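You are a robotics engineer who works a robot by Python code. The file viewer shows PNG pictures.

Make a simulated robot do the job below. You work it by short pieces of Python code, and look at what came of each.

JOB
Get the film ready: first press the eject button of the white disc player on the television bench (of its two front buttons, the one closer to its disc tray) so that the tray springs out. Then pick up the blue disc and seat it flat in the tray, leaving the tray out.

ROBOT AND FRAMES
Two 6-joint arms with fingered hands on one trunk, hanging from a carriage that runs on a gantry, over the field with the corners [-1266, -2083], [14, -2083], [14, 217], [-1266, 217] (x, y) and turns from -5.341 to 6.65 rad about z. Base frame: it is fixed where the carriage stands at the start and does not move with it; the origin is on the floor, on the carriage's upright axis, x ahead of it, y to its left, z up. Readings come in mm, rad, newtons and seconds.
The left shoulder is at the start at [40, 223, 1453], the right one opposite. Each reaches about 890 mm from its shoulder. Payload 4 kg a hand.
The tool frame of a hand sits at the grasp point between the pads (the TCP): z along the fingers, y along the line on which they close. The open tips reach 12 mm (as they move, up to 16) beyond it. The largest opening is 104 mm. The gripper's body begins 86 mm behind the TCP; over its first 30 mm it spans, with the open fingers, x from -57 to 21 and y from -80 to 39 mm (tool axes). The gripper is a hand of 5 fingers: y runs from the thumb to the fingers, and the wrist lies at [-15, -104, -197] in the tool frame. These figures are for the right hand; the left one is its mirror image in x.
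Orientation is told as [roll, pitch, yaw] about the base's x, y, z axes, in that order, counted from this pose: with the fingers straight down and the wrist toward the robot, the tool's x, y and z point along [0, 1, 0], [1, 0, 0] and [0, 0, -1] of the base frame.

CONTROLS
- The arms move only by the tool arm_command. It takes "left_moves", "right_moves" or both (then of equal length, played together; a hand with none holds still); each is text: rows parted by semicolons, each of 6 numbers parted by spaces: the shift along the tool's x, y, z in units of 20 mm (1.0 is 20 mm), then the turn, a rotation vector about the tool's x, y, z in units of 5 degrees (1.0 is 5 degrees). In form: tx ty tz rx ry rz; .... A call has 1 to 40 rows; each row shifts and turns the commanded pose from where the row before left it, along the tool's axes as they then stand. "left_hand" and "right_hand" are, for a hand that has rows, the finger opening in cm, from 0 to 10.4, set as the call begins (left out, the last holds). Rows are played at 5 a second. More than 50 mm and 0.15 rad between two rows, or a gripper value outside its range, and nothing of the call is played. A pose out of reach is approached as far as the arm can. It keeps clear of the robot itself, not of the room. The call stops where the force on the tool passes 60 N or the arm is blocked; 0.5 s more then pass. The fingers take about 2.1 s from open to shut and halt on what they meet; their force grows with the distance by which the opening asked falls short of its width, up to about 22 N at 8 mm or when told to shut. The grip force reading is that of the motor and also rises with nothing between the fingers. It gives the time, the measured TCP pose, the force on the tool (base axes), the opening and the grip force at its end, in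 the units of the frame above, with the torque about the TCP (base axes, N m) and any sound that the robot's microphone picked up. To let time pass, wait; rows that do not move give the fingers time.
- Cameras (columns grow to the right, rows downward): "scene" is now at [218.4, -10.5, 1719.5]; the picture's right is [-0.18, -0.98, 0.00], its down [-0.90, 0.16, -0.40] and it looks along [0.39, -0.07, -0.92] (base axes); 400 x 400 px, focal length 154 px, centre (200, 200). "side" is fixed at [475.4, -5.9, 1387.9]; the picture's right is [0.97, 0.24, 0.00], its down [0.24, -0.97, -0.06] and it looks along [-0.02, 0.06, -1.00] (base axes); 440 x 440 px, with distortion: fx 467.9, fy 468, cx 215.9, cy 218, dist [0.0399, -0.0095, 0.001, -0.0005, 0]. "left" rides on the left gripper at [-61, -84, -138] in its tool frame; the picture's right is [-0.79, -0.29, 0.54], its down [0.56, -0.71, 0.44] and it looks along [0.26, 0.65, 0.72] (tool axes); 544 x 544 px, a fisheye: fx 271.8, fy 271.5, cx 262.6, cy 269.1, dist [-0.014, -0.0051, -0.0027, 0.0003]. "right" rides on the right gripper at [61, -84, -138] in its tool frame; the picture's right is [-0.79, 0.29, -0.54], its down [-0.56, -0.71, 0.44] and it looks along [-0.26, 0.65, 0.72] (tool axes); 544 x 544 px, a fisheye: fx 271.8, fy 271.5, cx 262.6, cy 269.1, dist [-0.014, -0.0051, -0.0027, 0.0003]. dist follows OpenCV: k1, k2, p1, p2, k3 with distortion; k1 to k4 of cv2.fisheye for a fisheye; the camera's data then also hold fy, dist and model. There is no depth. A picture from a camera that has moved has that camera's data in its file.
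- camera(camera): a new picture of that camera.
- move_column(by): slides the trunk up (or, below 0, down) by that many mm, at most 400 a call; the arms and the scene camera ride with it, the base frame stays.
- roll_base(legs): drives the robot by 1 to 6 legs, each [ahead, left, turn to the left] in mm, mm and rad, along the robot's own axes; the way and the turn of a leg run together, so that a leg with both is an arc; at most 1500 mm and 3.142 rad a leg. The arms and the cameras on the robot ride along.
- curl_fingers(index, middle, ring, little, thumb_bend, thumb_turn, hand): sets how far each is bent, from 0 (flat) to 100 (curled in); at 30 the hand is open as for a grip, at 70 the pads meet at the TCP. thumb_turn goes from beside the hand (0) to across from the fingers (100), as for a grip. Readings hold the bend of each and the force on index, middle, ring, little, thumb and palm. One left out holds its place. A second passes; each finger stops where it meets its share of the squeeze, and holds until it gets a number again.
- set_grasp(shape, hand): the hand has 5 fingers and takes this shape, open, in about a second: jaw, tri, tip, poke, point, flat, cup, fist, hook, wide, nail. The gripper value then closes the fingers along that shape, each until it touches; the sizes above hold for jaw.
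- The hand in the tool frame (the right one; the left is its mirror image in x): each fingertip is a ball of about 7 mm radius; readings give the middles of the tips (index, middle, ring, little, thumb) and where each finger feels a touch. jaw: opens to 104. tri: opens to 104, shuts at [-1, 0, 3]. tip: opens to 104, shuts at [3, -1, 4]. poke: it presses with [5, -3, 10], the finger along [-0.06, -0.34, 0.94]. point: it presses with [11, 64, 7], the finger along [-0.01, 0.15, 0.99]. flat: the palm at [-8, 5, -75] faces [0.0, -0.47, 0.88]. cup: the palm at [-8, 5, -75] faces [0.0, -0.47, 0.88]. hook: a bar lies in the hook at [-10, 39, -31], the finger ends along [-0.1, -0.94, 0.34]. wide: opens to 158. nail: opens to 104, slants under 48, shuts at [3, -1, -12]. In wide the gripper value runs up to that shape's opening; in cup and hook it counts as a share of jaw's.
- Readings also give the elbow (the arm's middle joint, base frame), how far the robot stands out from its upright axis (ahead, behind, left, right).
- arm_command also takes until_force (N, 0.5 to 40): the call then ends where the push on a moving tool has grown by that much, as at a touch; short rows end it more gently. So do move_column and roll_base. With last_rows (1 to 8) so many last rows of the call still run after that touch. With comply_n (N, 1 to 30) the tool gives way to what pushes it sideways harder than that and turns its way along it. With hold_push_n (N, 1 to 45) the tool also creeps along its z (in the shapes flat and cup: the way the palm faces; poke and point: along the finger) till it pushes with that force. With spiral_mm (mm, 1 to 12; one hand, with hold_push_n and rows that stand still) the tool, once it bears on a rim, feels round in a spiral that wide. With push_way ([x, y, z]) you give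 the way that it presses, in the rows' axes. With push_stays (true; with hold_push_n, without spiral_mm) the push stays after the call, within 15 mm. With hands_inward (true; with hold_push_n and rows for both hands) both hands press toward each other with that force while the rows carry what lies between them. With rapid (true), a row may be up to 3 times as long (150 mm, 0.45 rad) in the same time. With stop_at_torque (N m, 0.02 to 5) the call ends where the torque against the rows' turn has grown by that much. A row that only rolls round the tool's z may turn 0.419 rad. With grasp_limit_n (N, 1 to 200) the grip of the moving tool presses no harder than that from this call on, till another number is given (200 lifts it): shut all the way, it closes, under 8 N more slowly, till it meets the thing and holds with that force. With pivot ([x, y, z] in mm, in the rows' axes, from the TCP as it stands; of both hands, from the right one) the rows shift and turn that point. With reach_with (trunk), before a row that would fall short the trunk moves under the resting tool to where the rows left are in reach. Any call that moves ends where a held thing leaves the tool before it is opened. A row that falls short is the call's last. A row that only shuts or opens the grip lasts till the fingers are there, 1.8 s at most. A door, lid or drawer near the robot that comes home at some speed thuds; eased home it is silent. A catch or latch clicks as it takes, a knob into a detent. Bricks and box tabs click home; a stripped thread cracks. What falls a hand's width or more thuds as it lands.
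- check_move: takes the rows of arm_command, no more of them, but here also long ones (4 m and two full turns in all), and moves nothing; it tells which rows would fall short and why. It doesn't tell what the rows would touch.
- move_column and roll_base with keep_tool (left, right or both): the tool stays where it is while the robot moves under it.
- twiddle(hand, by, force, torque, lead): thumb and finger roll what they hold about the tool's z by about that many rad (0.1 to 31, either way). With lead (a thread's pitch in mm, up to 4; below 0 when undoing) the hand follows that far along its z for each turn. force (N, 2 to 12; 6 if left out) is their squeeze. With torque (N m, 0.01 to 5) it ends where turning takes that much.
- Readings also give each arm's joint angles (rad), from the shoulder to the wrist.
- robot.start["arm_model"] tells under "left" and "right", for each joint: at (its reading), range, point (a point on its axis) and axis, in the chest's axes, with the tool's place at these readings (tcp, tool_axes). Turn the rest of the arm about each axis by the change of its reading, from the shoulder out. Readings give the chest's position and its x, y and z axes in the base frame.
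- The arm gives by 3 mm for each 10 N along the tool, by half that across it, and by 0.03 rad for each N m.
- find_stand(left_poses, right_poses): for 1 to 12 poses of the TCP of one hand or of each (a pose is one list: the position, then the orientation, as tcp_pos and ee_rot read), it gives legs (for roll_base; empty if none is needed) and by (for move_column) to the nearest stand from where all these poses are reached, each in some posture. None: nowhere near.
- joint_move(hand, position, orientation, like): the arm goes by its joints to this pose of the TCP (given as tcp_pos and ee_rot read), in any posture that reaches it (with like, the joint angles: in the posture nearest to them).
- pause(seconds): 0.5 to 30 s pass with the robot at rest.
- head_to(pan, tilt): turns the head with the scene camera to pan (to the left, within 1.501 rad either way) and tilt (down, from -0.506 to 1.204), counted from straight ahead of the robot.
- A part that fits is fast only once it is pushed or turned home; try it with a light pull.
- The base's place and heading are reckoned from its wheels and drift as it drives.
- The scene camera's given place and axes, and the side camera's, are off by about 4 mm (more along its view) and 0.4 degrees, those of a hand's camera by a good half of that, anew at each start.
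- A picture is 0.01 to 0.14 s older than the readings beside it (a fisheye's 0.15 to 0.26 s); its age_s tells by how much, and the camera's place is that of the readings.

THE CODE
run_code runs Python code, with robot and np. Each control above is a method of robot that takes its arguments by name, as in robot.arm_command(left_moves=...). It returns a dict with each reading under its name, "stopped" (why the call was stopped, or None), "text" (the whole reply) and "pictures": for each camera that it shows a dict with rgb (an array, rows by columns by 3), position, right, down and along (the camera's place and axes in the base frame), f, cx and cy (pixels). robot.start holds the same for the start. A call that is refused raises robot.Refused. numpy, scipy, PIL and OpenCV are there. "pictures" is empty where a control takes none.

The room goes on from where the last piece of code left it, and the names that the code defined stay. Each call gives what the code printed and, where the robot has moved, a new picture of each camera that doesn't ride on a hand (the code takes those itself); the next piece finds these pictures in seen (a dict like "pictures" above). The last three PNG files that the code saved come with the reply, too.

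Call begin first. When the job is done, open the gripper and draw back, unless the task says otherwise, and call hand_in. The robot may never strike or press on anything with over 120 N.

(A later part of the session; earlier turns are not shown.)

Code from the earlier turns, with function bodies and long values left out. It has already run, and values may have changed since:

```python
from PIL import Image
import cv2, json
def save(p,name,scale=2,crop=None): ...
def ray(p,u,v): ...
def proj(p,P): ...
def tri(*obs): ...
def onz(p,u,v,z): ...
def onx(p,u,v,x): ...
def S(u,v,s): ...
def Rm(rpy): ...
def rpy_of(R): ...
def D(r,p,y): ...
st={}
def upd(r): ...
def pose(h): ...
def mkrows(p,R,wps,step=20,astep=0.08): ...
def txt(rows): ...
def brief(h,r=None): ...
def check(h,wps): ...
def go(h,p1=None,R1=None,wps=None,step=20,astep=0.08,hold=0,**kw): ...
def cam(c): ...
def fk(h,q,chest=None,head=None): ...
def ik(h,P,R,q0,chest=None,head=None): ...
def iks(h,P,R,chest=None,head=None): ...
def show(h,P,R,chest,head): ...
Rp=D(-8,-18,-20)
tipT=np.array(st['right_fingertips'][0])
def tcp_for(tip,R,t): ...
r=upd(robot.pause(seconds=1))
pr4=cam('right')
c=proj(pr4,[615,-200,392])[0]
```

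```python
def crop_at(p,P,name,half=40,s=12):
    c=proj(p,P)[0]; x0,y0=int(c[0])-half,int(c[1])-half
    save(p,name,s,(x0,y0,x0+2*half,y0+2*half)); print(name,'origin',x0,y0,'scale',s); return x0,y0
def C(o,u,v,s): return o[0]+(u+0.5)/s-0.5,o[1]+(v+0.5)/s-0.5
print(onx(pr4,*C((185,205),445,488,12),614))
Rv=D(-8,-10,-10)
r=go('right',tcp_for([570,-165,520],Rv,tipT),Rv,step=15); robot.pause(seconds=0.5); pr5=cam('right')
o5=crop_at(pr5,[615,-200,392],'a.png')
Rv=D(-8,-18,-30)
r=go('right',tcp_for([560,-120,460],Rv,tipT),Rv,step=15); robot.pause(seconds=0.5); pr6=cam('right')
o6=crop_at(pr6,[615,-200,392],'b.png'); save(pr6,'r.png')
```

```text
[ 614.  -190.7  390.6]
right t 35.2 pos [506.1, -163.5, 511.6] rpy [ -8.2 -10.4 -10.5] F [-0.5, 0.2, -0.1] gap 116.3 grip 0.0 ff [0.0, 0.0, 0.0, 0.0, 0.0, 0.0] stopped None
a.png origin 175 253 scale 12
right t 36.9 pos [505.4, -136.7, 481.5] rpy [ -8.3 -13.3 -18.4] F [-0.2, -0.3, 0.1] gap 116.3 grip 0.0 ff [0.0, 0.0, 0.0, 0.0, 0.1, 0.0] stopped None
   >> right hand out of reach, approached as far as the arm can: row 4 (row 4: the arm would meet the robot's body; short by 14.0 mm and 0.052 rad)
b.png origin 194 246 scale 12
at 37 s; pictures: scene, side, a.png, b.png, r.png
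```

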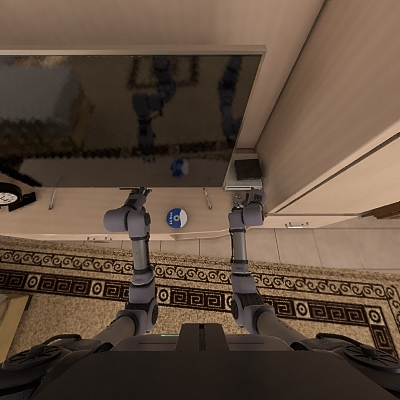

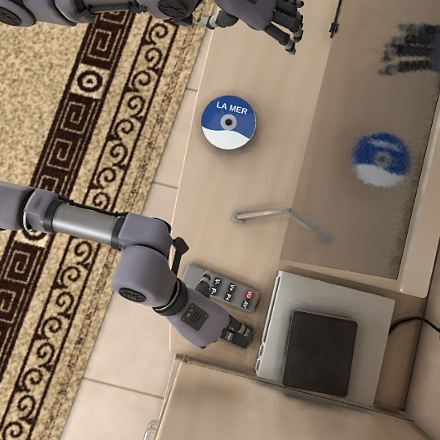

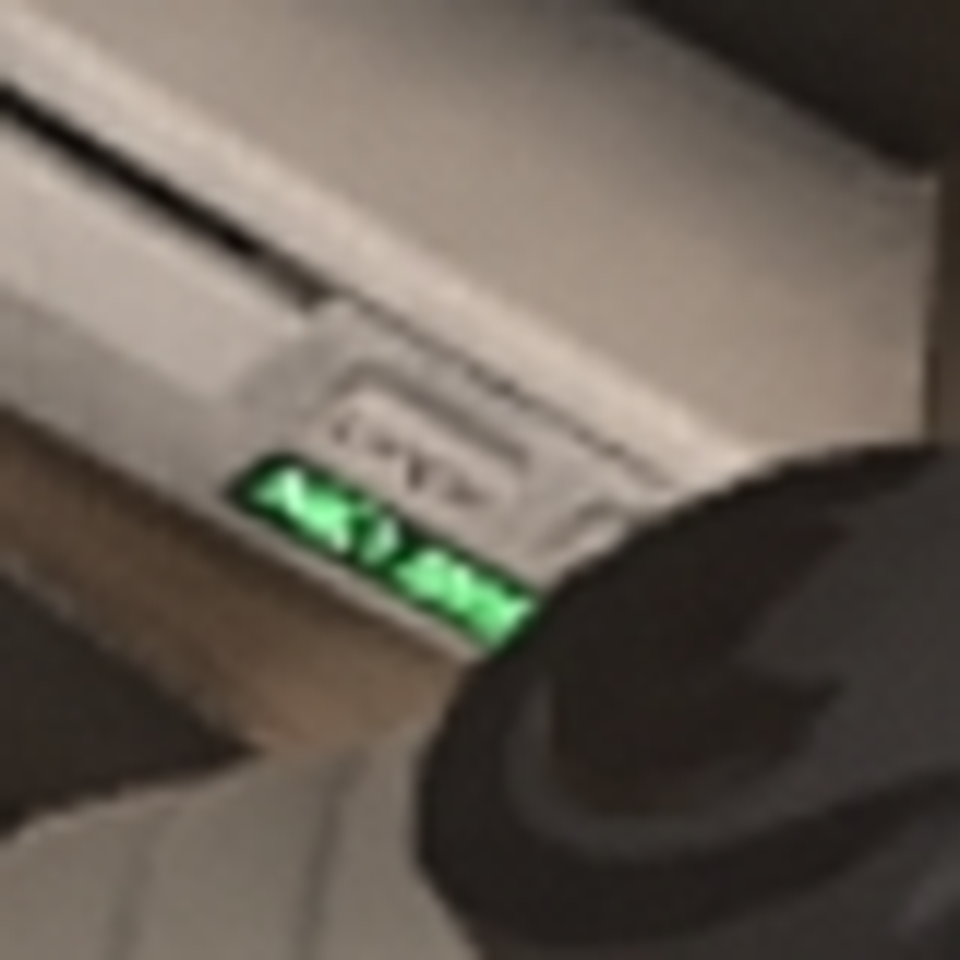

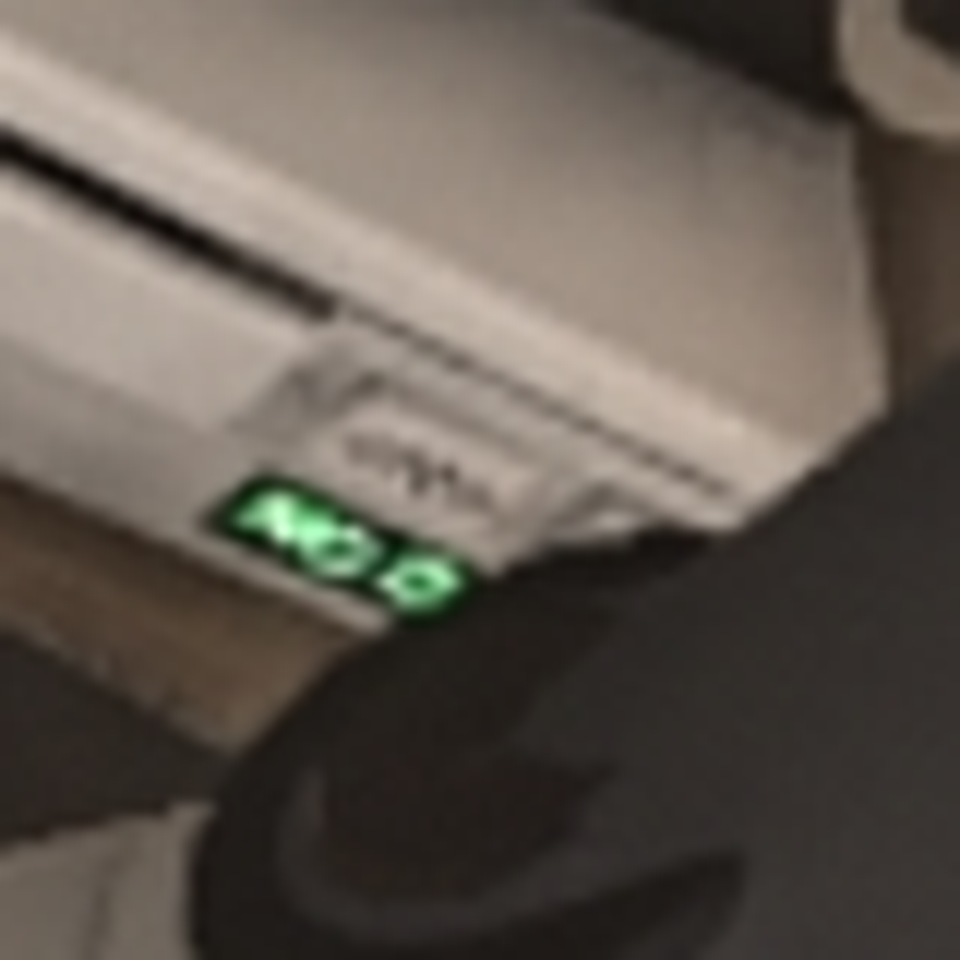

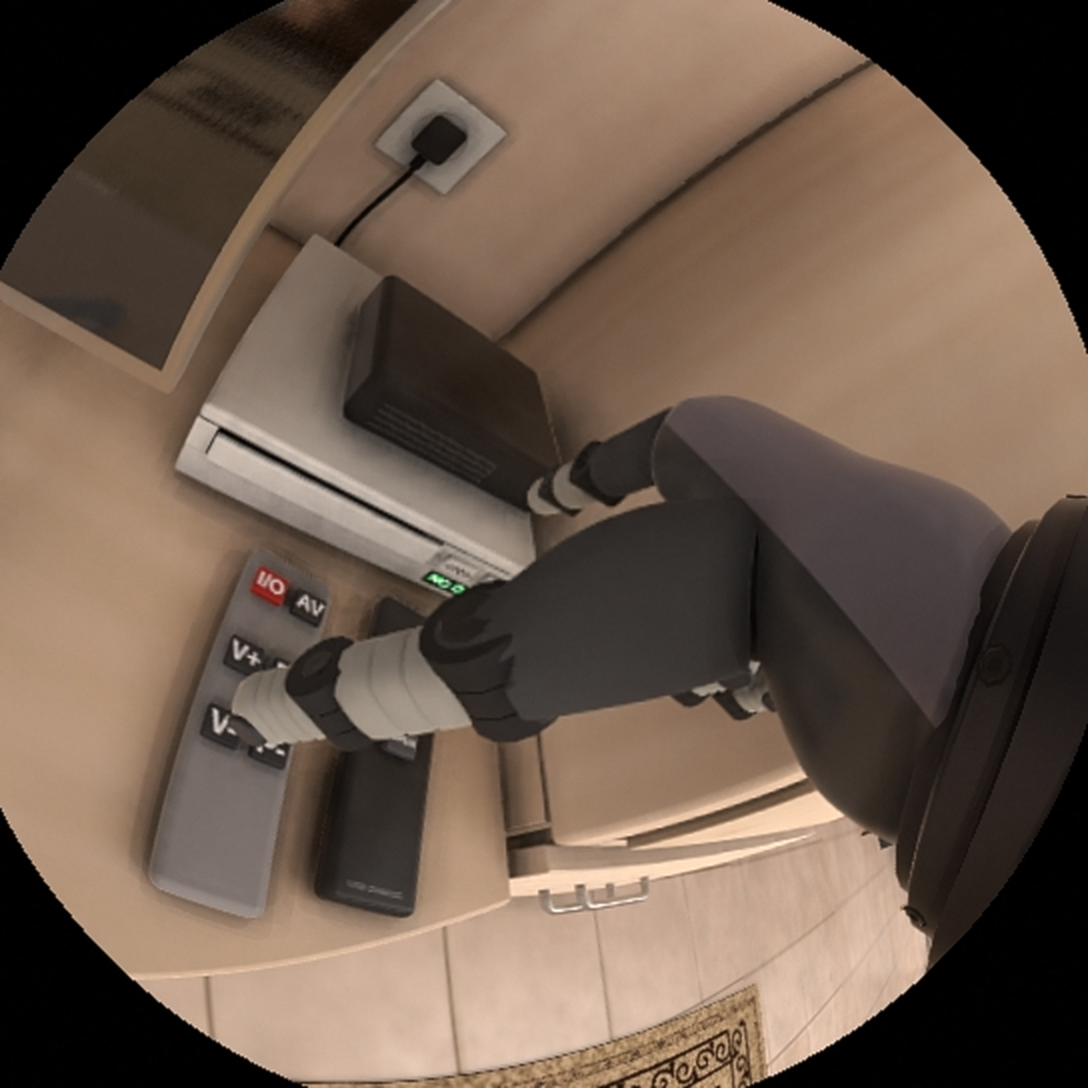

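```python
print(st['right_joint angles'])
o4=(185,205)
print('open',tri((pr4,*C(o4,445,488,12)),(pr5,*C(o5,415,462,12)),(pr6,*C(o6,420,472,12))))
print('disp BL',tri((pr4,*C(o4,200,590,12)),(pr5,*C(o5,222,492,12)),(pr6,*C(o6,200,523,12))))
print('slot end',tri((pr4,*C(o4,352,298,12)),(pr5,*C(o5,315,298,12)),(pr6,*C(o6,338,310,12))))
print('red',tri((pr4,*S(238,484,2)),(pr6,*S(270,582,2))))
print('player BL',tri((pr4,*S(141,376,2)),(pr6,*S(175,467,2))))
print('player TL',tri((pr4,*S(177,299,2)),(pr6,*S(203,407,2))))
for n,(u,v) in dict(open_tl=(398,405),open_bl=(330,478),open_tr=(570,492),open_br=(515,580),play=(690,630),trayBR=(232,447),trayTR=(350,310),playerTR=(945,545)).items():
    print(n,onx(pr4,*C(o4,u,v,12),613))
p,R=pose('right'); print('tip px x2',proj(pr6,p+R@np.array(st['right_fingertips'][0]))*2+0.5, 'thumb',proj(pr6,p+R@np.array(st['right_fingertips'][4]))*2+0.5)
c=proj(pr6,p+R@np.array(st['right_fingertips'][0]))[0]
im=cv2.resize(np.asarray(pr6['rgb'])[220:280,240:300],None,fx=14,fy=14,interpolation=cv2.INTER_CUBIC)
d=np.linalg.norm(p+R@np.array(st['right_fingertips'][0])-pr6['position'])
cv2.circle(im,(int((c[0]-240+.5)*14),int((c[1]-220+.5)*14)),int(7/d*272*14),(255,0,0),1); Image.fromarray(im).save('a.png')
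```

```text
[-0.017, -0.202, 0.0, 1.642, -0.679, -0.845, 0.447]
open (array([ 614.8, -191.5,  390.3]), [0.3, 0.5, 0.6])
disp BL (array([ 620.9, -184.2,  362.9]), [0.5, 0.9, 0.7])
slot end (array([ 617.5, -171.8,  401.5]), [0.7, 0.9, 1.0])
red (array([570.4, -87.9, 372.5]), [0.2, 0.2])
player BL (array([621.6, -22.5, 358.3]), [0.4, 0.4])
player TL (array([622.3, -22.4, 404.8]), [0.3, 0.3])
open_tl [ 613.  -180.5  396.4]
open_bl [ 613.  -181.   386.2]
open_tr [ 613.  -199.5  397.5]
open_br [ 613.  -202.6  386.2]
play [ 613.  -220.2  390.8]
trayBR [ 613.  -171.8  384.1]
trayTR [ 613.  -170.5  402.3]
playerTR [ 613.  -232.1  413.1]
tip px x2 [[537.6543703  499.02270607]] thumb [[254.13020197 705.37325777]]
at 37 s; pictures: a.png
```

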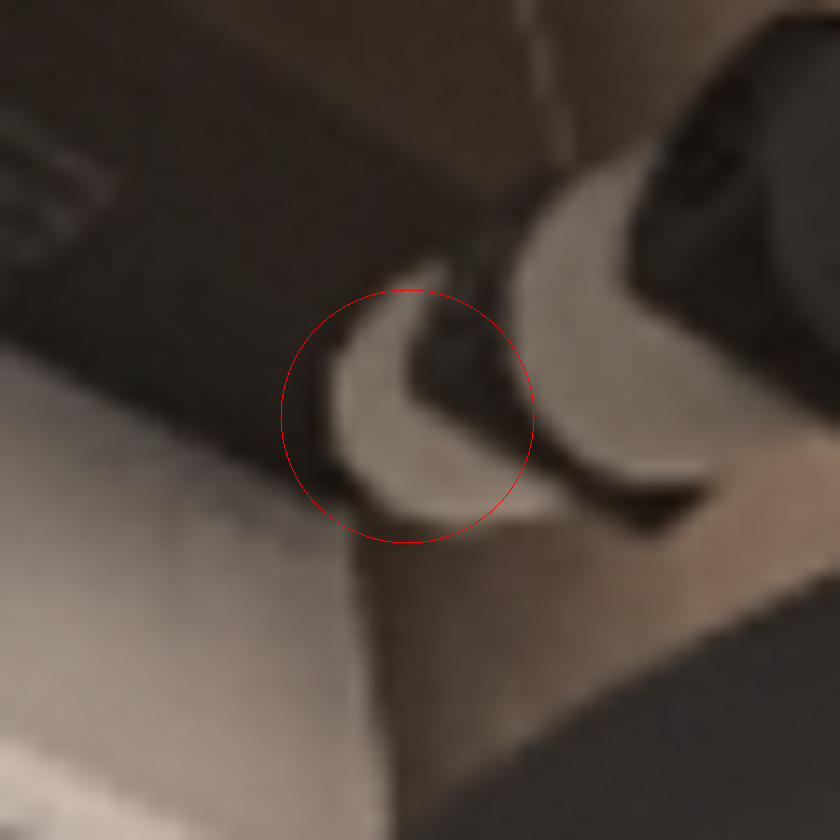

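```python
r=upd(robot.curl_fingers(hand='right',thumb_bend=30,thumb_turn=0)); r=upd(robot.pause(seconds=1.5)); print(r['right_bend'],r['right_fingertips'])
tipT=np.array(st['right_fingertips'][0])
def tipw(h,i=0):
    p,R=pose(h); return (p+R@np.array(st[h+'_fingertips'][i])).round(1)
w=[(tcp_for([575,-188,440],Rp,tipT),Rp)]
print(check('right',w+[(tcp_for([612,-191.5,390],Rp,tipT),Rp)]))
r=go('right',wps=w,step=15); print(tipw('right'))
r=go('right',tcp_for([592,-191.5,391],Rp,tipT),Rp,step=8,until_force=4); print(tipw('right'))
pr7=cam('right'); save(pr7,'r.png')
sd=cam('side'); crop_at(sd,[600,-190,390],'s.png',50,9)
```

```text
[26.0, 100.0, 100.0, 100.0, 29.0, 0.0] [[11.0, 62.7, 0.6], [-10.4, -7.2, -57.1], [-25.6, -9.9, -61.5], [-42.4, -10.1, -67.0], [107.7, -27.6, -79.7]]
every row is in reach
right fingertips at the last pose, as now bent (base frame): [[612.0, -192.0, 391.0], [527.0, -174.0, 427.0], [517.0, -187.0, 433.0], [509.0, -200.0, 439.0], [548.0, -54.0, 427.0]]
right t 41.5 pos [512.6, -178.0, 424.5] rpy [ -7.8 -18.2 -20.2] F [0.0, -0.6, -0.5] gap 140.6 grip 0.0 ff [0.0, 0.0, 0.0, 0.0, 0.1, 0.0] stopped None
[ 572.9 -188.7  442.1]
right t 44.0 pos [532.8, -180.1, 373.5] rpy [ -7.9 -18.1 -19.7] F [-0.4, -0.4, 0.3] gap 140.6 grip 0.0 ff [0.0, 0.0, 0.0, 0.0, 0.1, 0.0] stopped None
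[ 593.2 -190.2  391. ]
s.png origin 202 298 scale 9
at 44 s; pictures: scene, side, r.png, s.png
```

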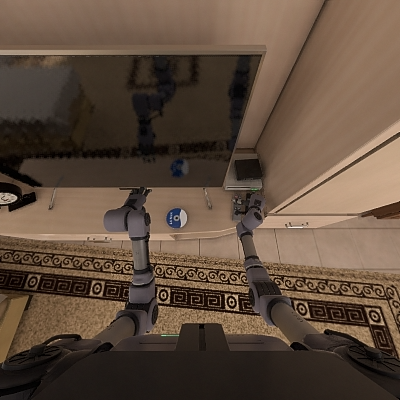

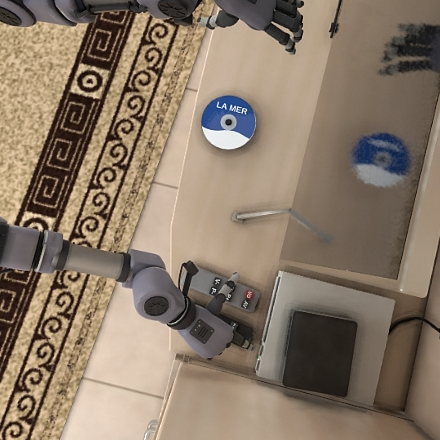

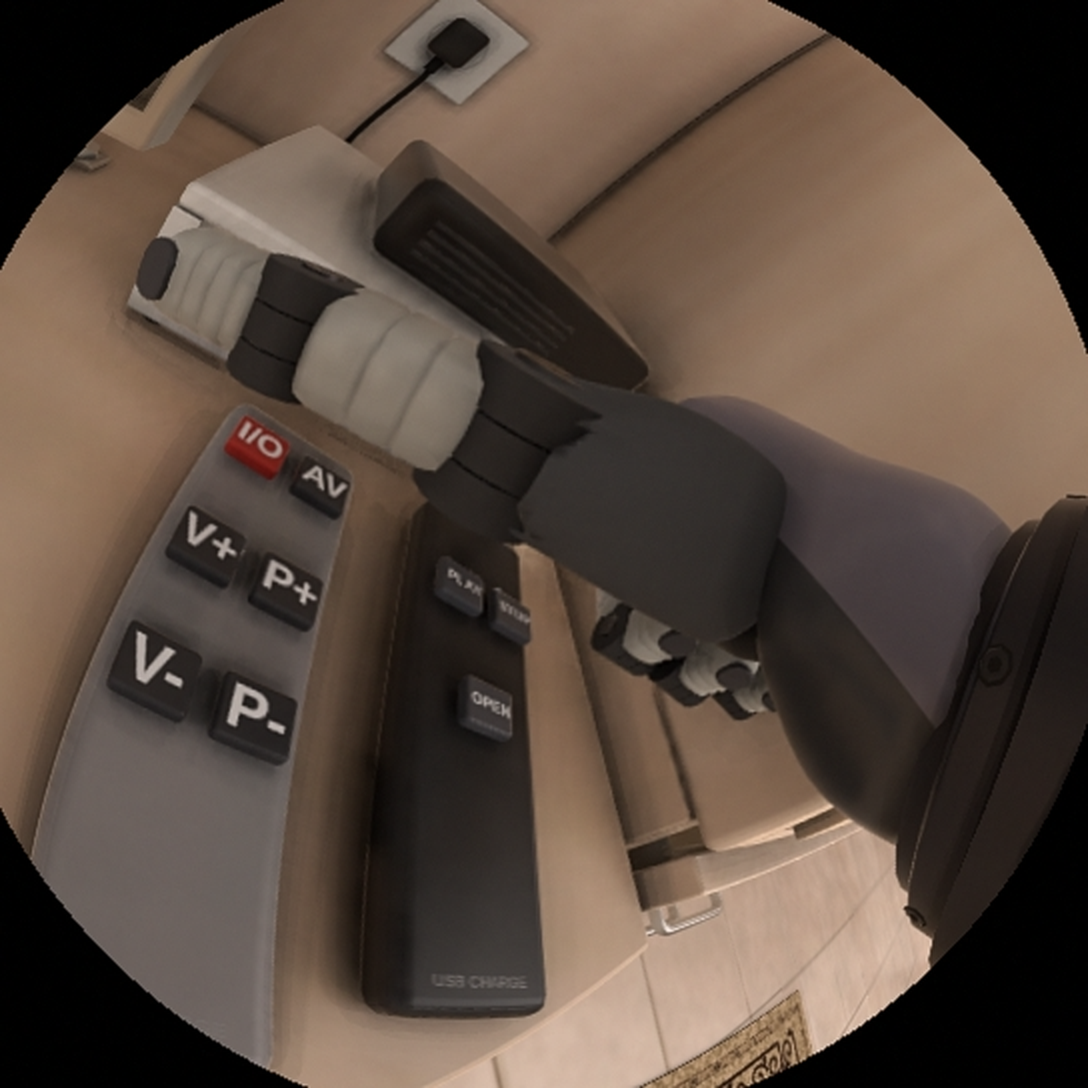

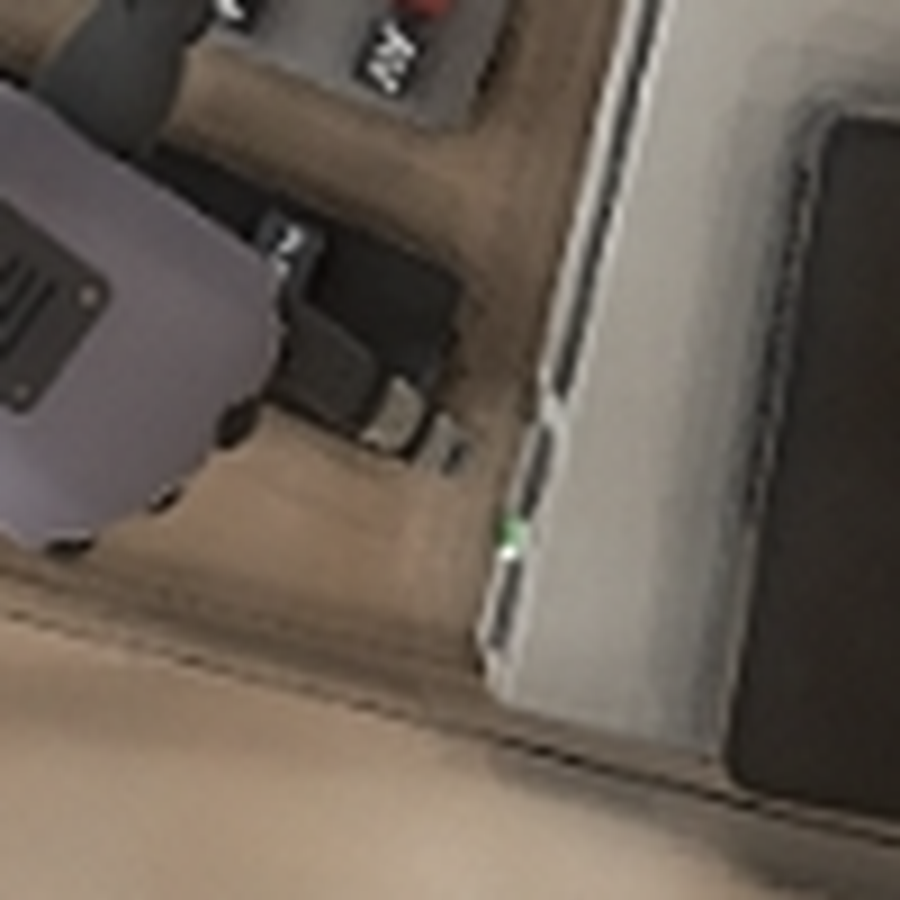

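```python
p,R=pose('right')
fw=np.r_[R.T@np.array([1.5,-0.05,0])/20,0,0,0]; bk=np.r_[R.T@np.array([-5,0,0])/20,0,0,0]
r=upd(robot.arm_command(right_moves=txt([fw]*15+[bk]*3),until_force=6,last_rows=3)); print(r['text']); print(tipw('right'))
upd(robot.pause(seconds=2)); brief('right')
pr8=cam('right'); save(pr8,'r.png')
sd=cam('side'); crop_at(sd,[560,-110,390],'s.png',70,7)
```

```text
t: 48.6
left_tcp_pos: [436.4, 384.5, 542.4]
left_ee_rot: [-0.001, 0.001, 0.0]
left_force: [0.1, -0.2, 0.3]
left_torque: [-0.01, 0.01, 0.04]
left_finger_gap: 157.3
left_grasp_force: 0.0
left_shape: wide
left_bend: [12.0, 14.0, 10.0, 0.0, 0.0, 96.0]
left_finger forces: [0.1, 0.0, 0.0, 0.1, 0.1, 0.0]
left_fingertips: [[-13.8, 85.0, -17.5], [9.8, 85.8, -15.9], [33.6, 86.8, -18.8], [59.6, 78.2, -39.8], [0.9, -86.0, -13.9]]
left_joint angles: [-0.065, -0.079, 0.0, 2.112, -0.061, -1.4, -0.042]
left_elbow: [43.8, 326.1, 630.6]
right_tcp_pos: [543.1, -180.1, 373.9]
right_ee_rot: [-0.137, -0.317, -0.346]
right_force: [-0.4, 0.2, 0.0]
right_torque: [0.01, -0.04, -0.01]
right_finger_gap: 139.7
right_grasp_force: 0.1
right_shape: fingers
right_bend: [29.0, 100.0, 100.0, 100.0, 28.0, 0.0]
right_finger forces: [0.0, 0.1, 0.0, 0.0, 0.0, 0.1]
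right_fingertips: [[11.0, 60.2, 2.1], [-10.4, -7.2, -57.1], [-25.6, -9.9, -61.5], [-42.4, -10.1, -67.0], [107.7, -27.6, -79.7]]
right_joint angles: [0.11, -0.012, 0.0, 1.035, -1.079, -0.456, 1.15]
right_elbow: [105.4, -87.6, 633.7]
right joints allow a turn about the tool's z of: [1.571, -0.175]
a touch in row 16; it went on from row 17
trunk travel left (down, up): [-146.0, 654.0]
robot x, y, heading: [-3.9, 129.8, 0.002]
stands out: [616.0, 94.0, 322.0, 359.0]
chest position: [-3.2, 131.6, 972.8]
chest axes: [[1.0, 0.0001, 0.0001], [-0.0001, 1.0, 0.0001], [-0.0001, -0.0001, 1.0]]
head pan, tilt: [0.002, 1.201]
heard: click
[ 601.6 -189.9  389.3]
right t 50.6 pos [542.7, -180.4, 373.8] rpy [ -7.8 -18.  -19.8] F [-0.6, -0.1, 0.8] gap 140.5 grip 0.1 ff [0.1, 0.0, 0.0, 0.0, 0.0, 0.1] stopped None
s.png origin 172 236 scale 7
at 51 s; pictures: scene, side, r.png, s.png
```

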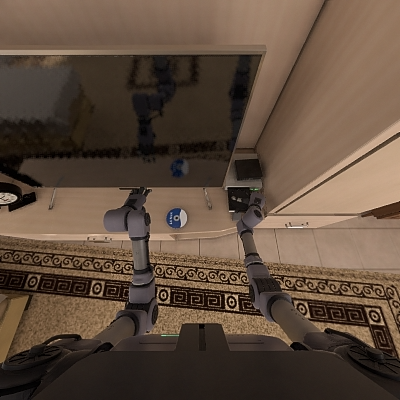

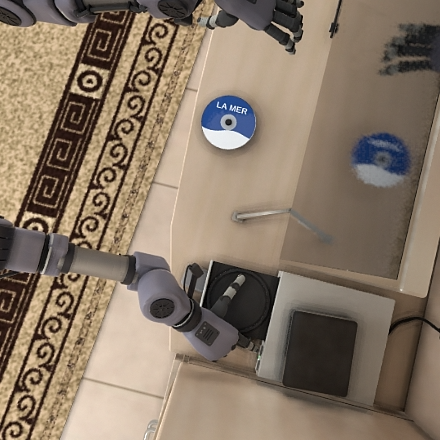

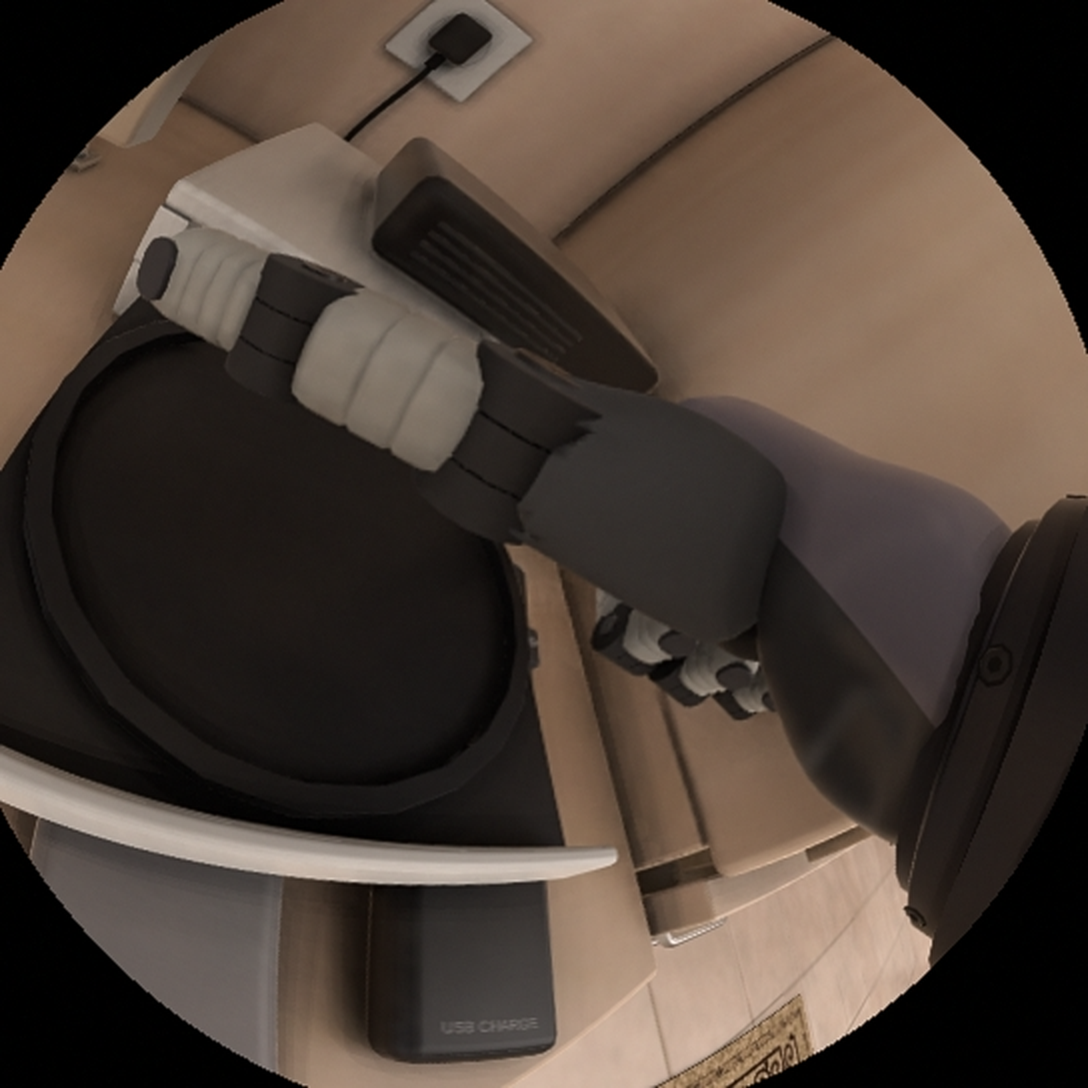

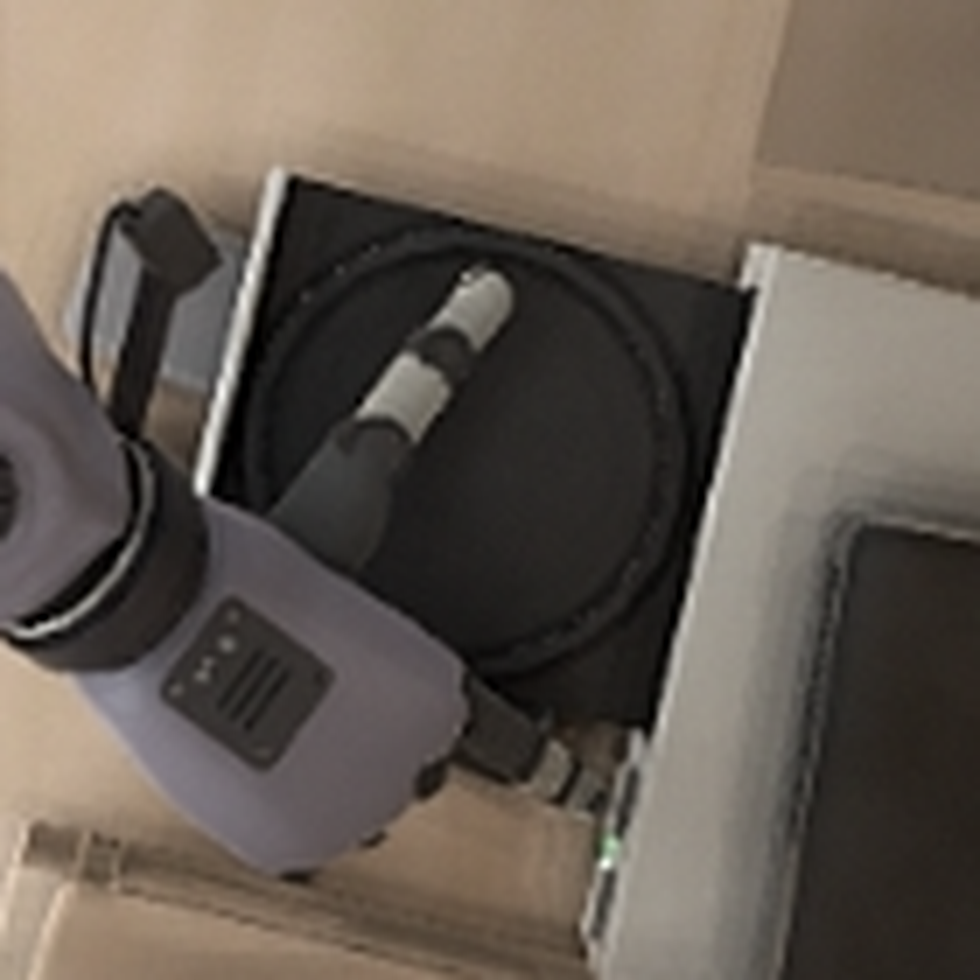

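```python
p,R=pose('right')
w=[(p+[-3,0,70],R),(p+[-50,5,75],R)]
print(check('right',w))
r=go('right',wps=w,step=12)
r=upd(robot.curl_fingers(hand='right',thumb_bend=20,thumb_turn=100)); r=upd(robot.pause(seconds=2.5)); print(r['right_bend'],r['right_fingertips'],tipw('right',4))
pr9=cam('right'); save(pr9,'r.png')
w=[([400,-170,470],D(0,-10,-10))]
print(check('right',w))
r=go('right',wps=w,step=15); robot.pause(seconds=0.5)
pr10=cam('right'); save(pr10,'r2.png')
sd=cam('side'); osd=crop_at(sd,[560,-110,390],'s.png',60,8)
```

```text
every row is in reach
right fingertips at the last pose, as now bent (base frame): [[553.0, -187.0, 464.0], [469.0, -170.0, 501.0], [459.0, -182.0, 507.0], [451.0, -196.0, 513.0], [489.0, -50.0, 500.0]]
right t 53.1 pos [493.0, -175.0, 447.5] rpy [ -7.8 -18.  -19.8] F [-0.8, 0.5, 0.6] gap 140.6 grip 0.1 ff [0.0, 0.1, 0.0, 0.0, 0.0, 0.0] stopped None
[27.0, 100.0, 100.0, 100.0, 12.0, 97.0] [[10.5, 63.1, 0.7], [-10.4, -7.2, -57.1], [-25.6, -9.9, -61.5], [-42.4, -10.1, -67.0], [1.2, -67.8, -2.5]] [ 432.8 -152.4  427.9]
every row is in reach
right fingertips at the last pose, as now bent (base frame): [[463.0, -170.0, 481.0], [382.0, -177.0, 526.0], [375.0, -192.0, 531.0], [370.0, -207.0, 536.0], [334.0, -157.0, 462.0]]
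right t 58.7 pos [398.7, -170.0, 472.5] rpy [ -0.4  -9.9 -10. ] F [-0.5, 0.8, -0.1] gap 116.3 grip 0.1 ff [0.0, 0.0, 0.0, 0.1, 0.1, 0.0] stopped None
s.png origin 182 246 scale 8
at 59 s; pictures: scene, side, r.png, r2.png, s.png
```

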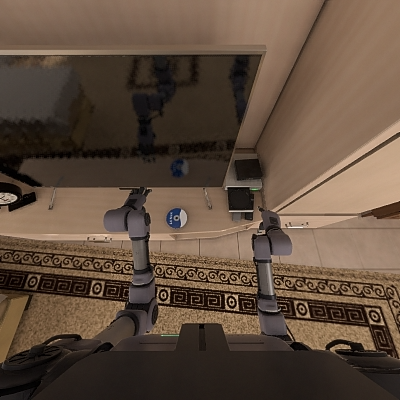

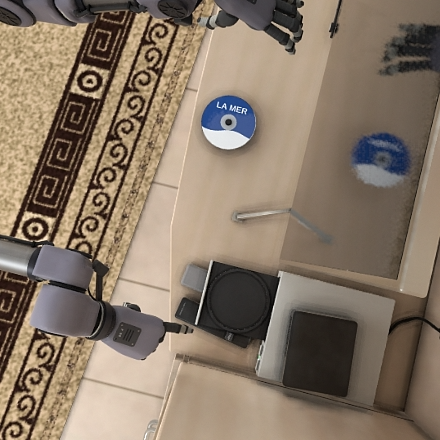

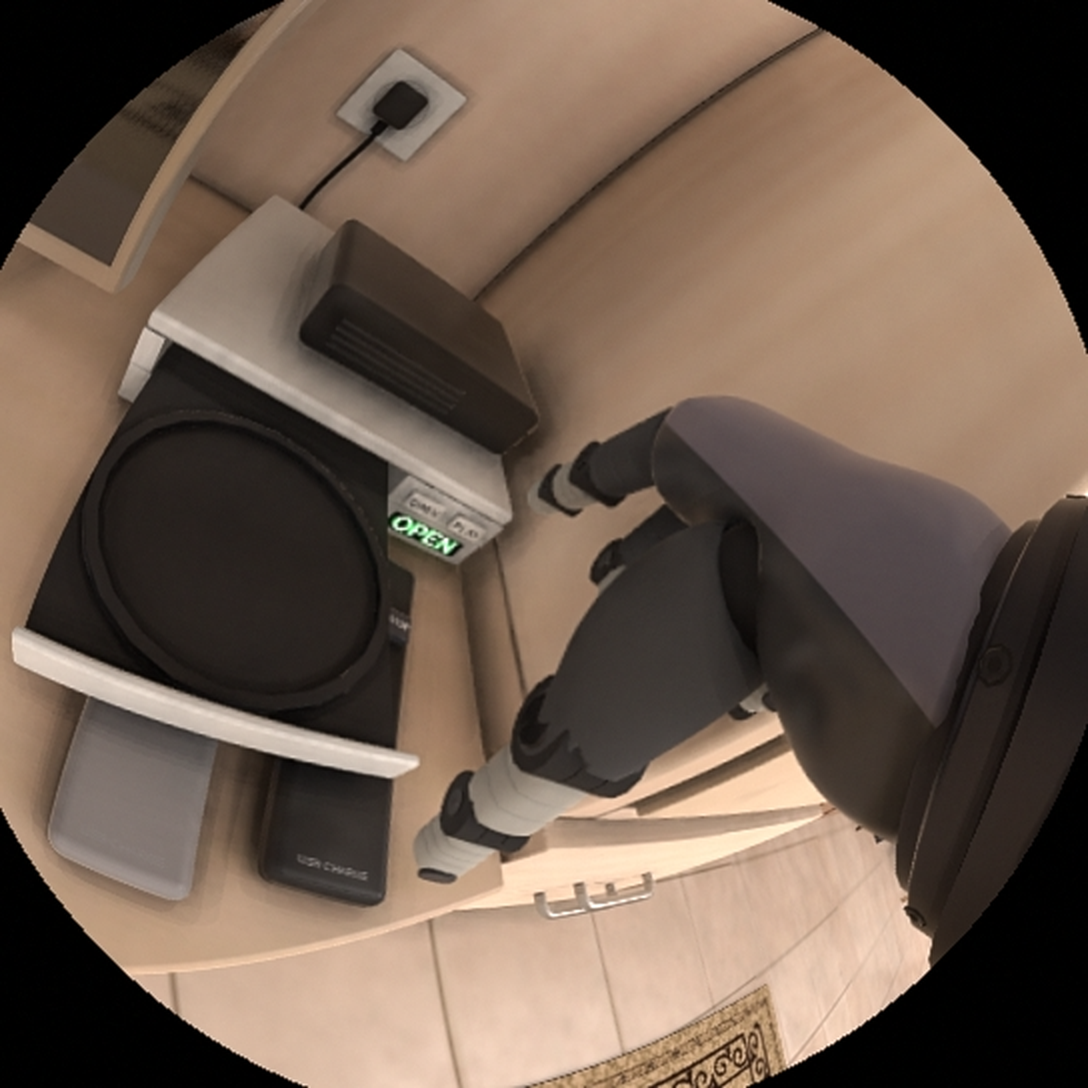

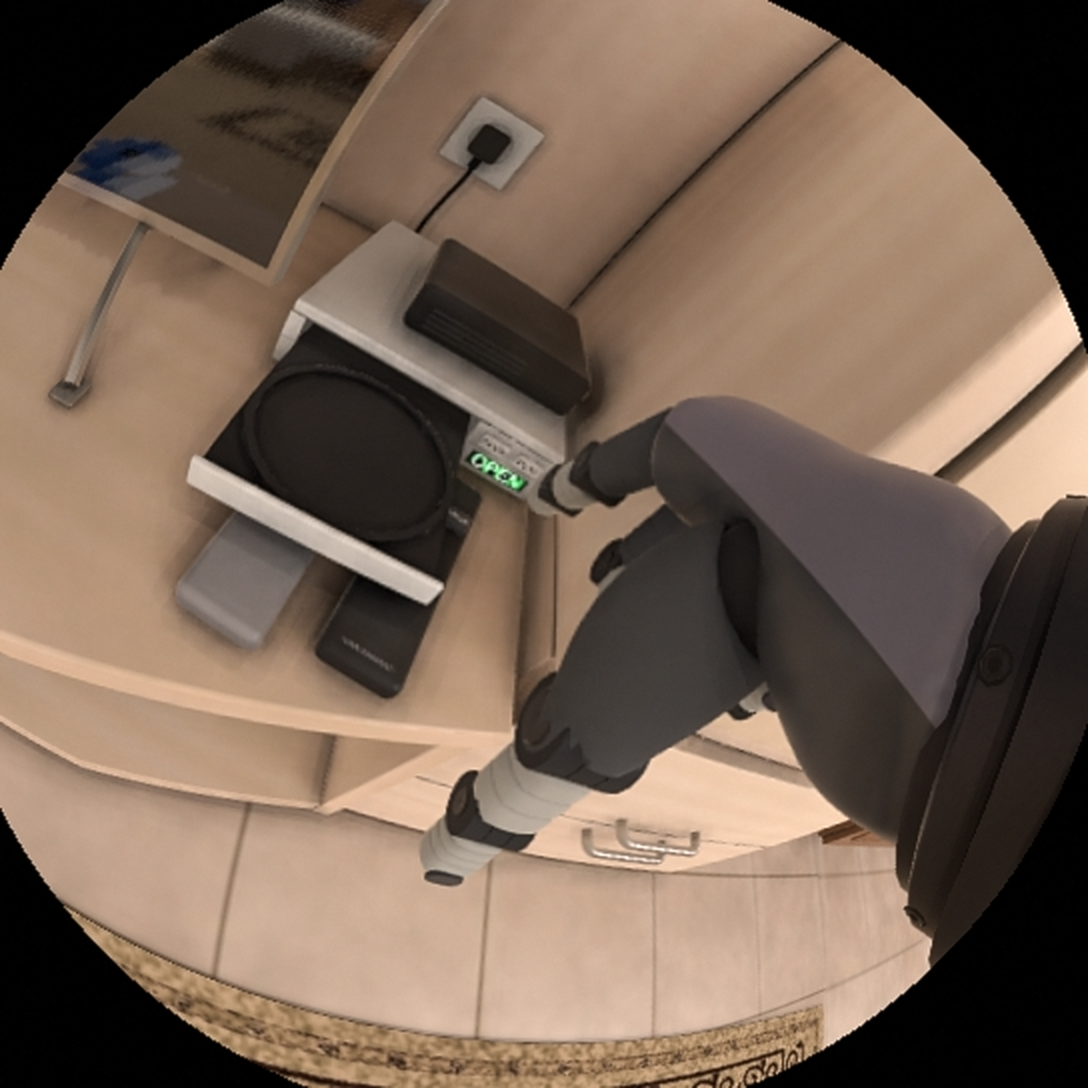

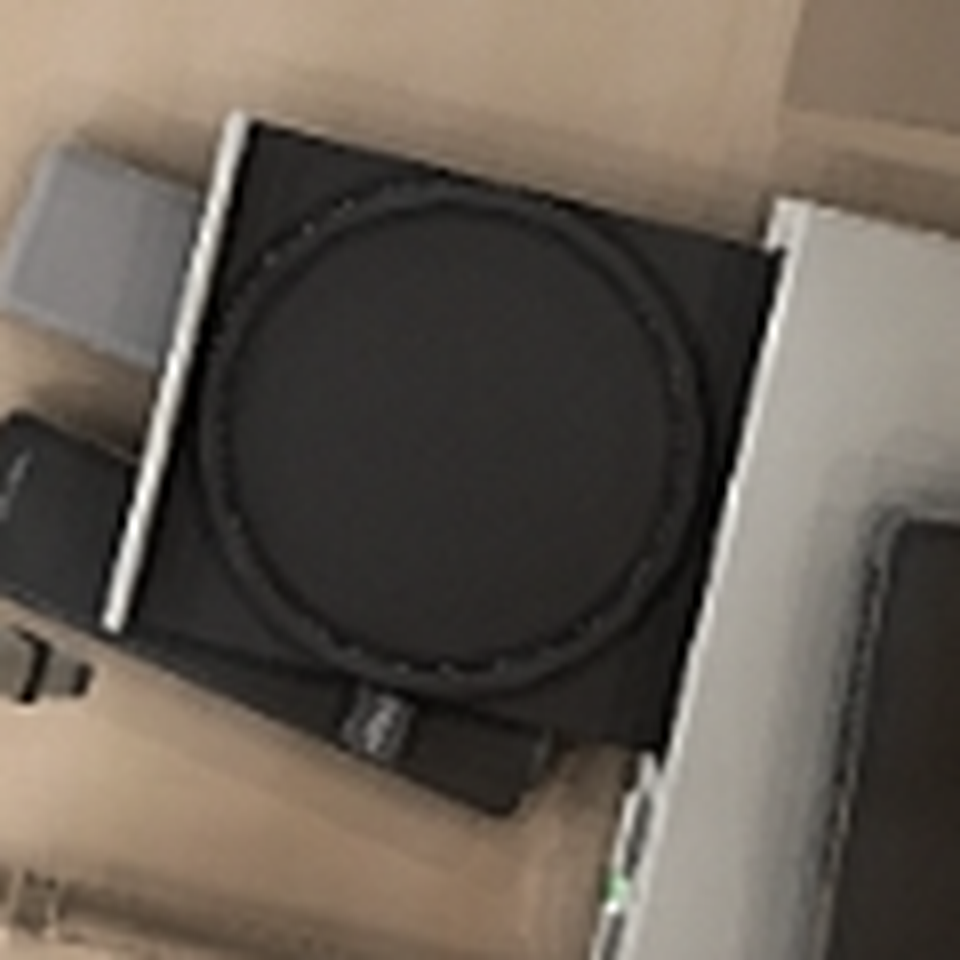

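```python
def bright(p,g=3.0):
    q=dict(p); q['rgb']=np.clip(np.asarray(p['rgb']).astype(float)*g,0,255).astype(np.uint8); return q
save(bright(pr9,3.5),'a.png',5,(0,180,220,400))
save(bright(pr8,3.5),'b.png',3.4,(0,130,320,450))
print('bezel TL',tri((pr9,*S(18,628,2)),(pr10,*S(196,456,2))))
print('bezel TR',tri((pr9,*S(418,760,2)),(pr10,*S(443,585,2)),(pr8,*S(617,852,2))))
print('bezel BL',tri((pr9,*S(14,663,2)),(pr10,*S(188,484,2))))
print('plate corner R',tri((pr9,*S(395,750,2)),(pr8,*S(565,846,2))))
def ortho(p,z,x0,x1,y0,y1,s=5,g=1):
    xs=np.arange(x1,x0,-1/s); ys=np.arange(y1,y0,-1/s)
    X,Y=np.meshgrid(xs,ys,indexing='ij'); uv=proj(p,np.c_[X.ravel(),Y.ravel(),np.full(X.size,z)]).reshape(*X.shape,2).astype(np.float32)
    im=cv2.remap(np.asarray(p['rgb']),uv[...,0],uv[...,1],cv2.INTER_CUBIC)
    return np.clip(im.astype(float)*g,0,255).astype(np.uint8)
ims=[ortho(p,391,460,630,-185,-15,3,3) for p in(pr8,pr9,pr10,sd)]
Image.fromarray(np.vstack([np.hstack(ims[:2]),np.hstack(ims[2:])])).save('c.png')
```

```text
bezel TL (array([472.8, -35.5, 399.2]), [0.1, 0.1])
bezel TR (array([ 471.4, -169.9,  399.9]), [0.3, 0.2, 0.1])
bezel BL (array([469.6, -35.4, 382.1]), [0.5, 0.5])
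plate corner R (array([ 476.8, -166.4,  389.9]), [1.1, 1.1])
at 59 s; pictures: a.png, b.png, c.png
```

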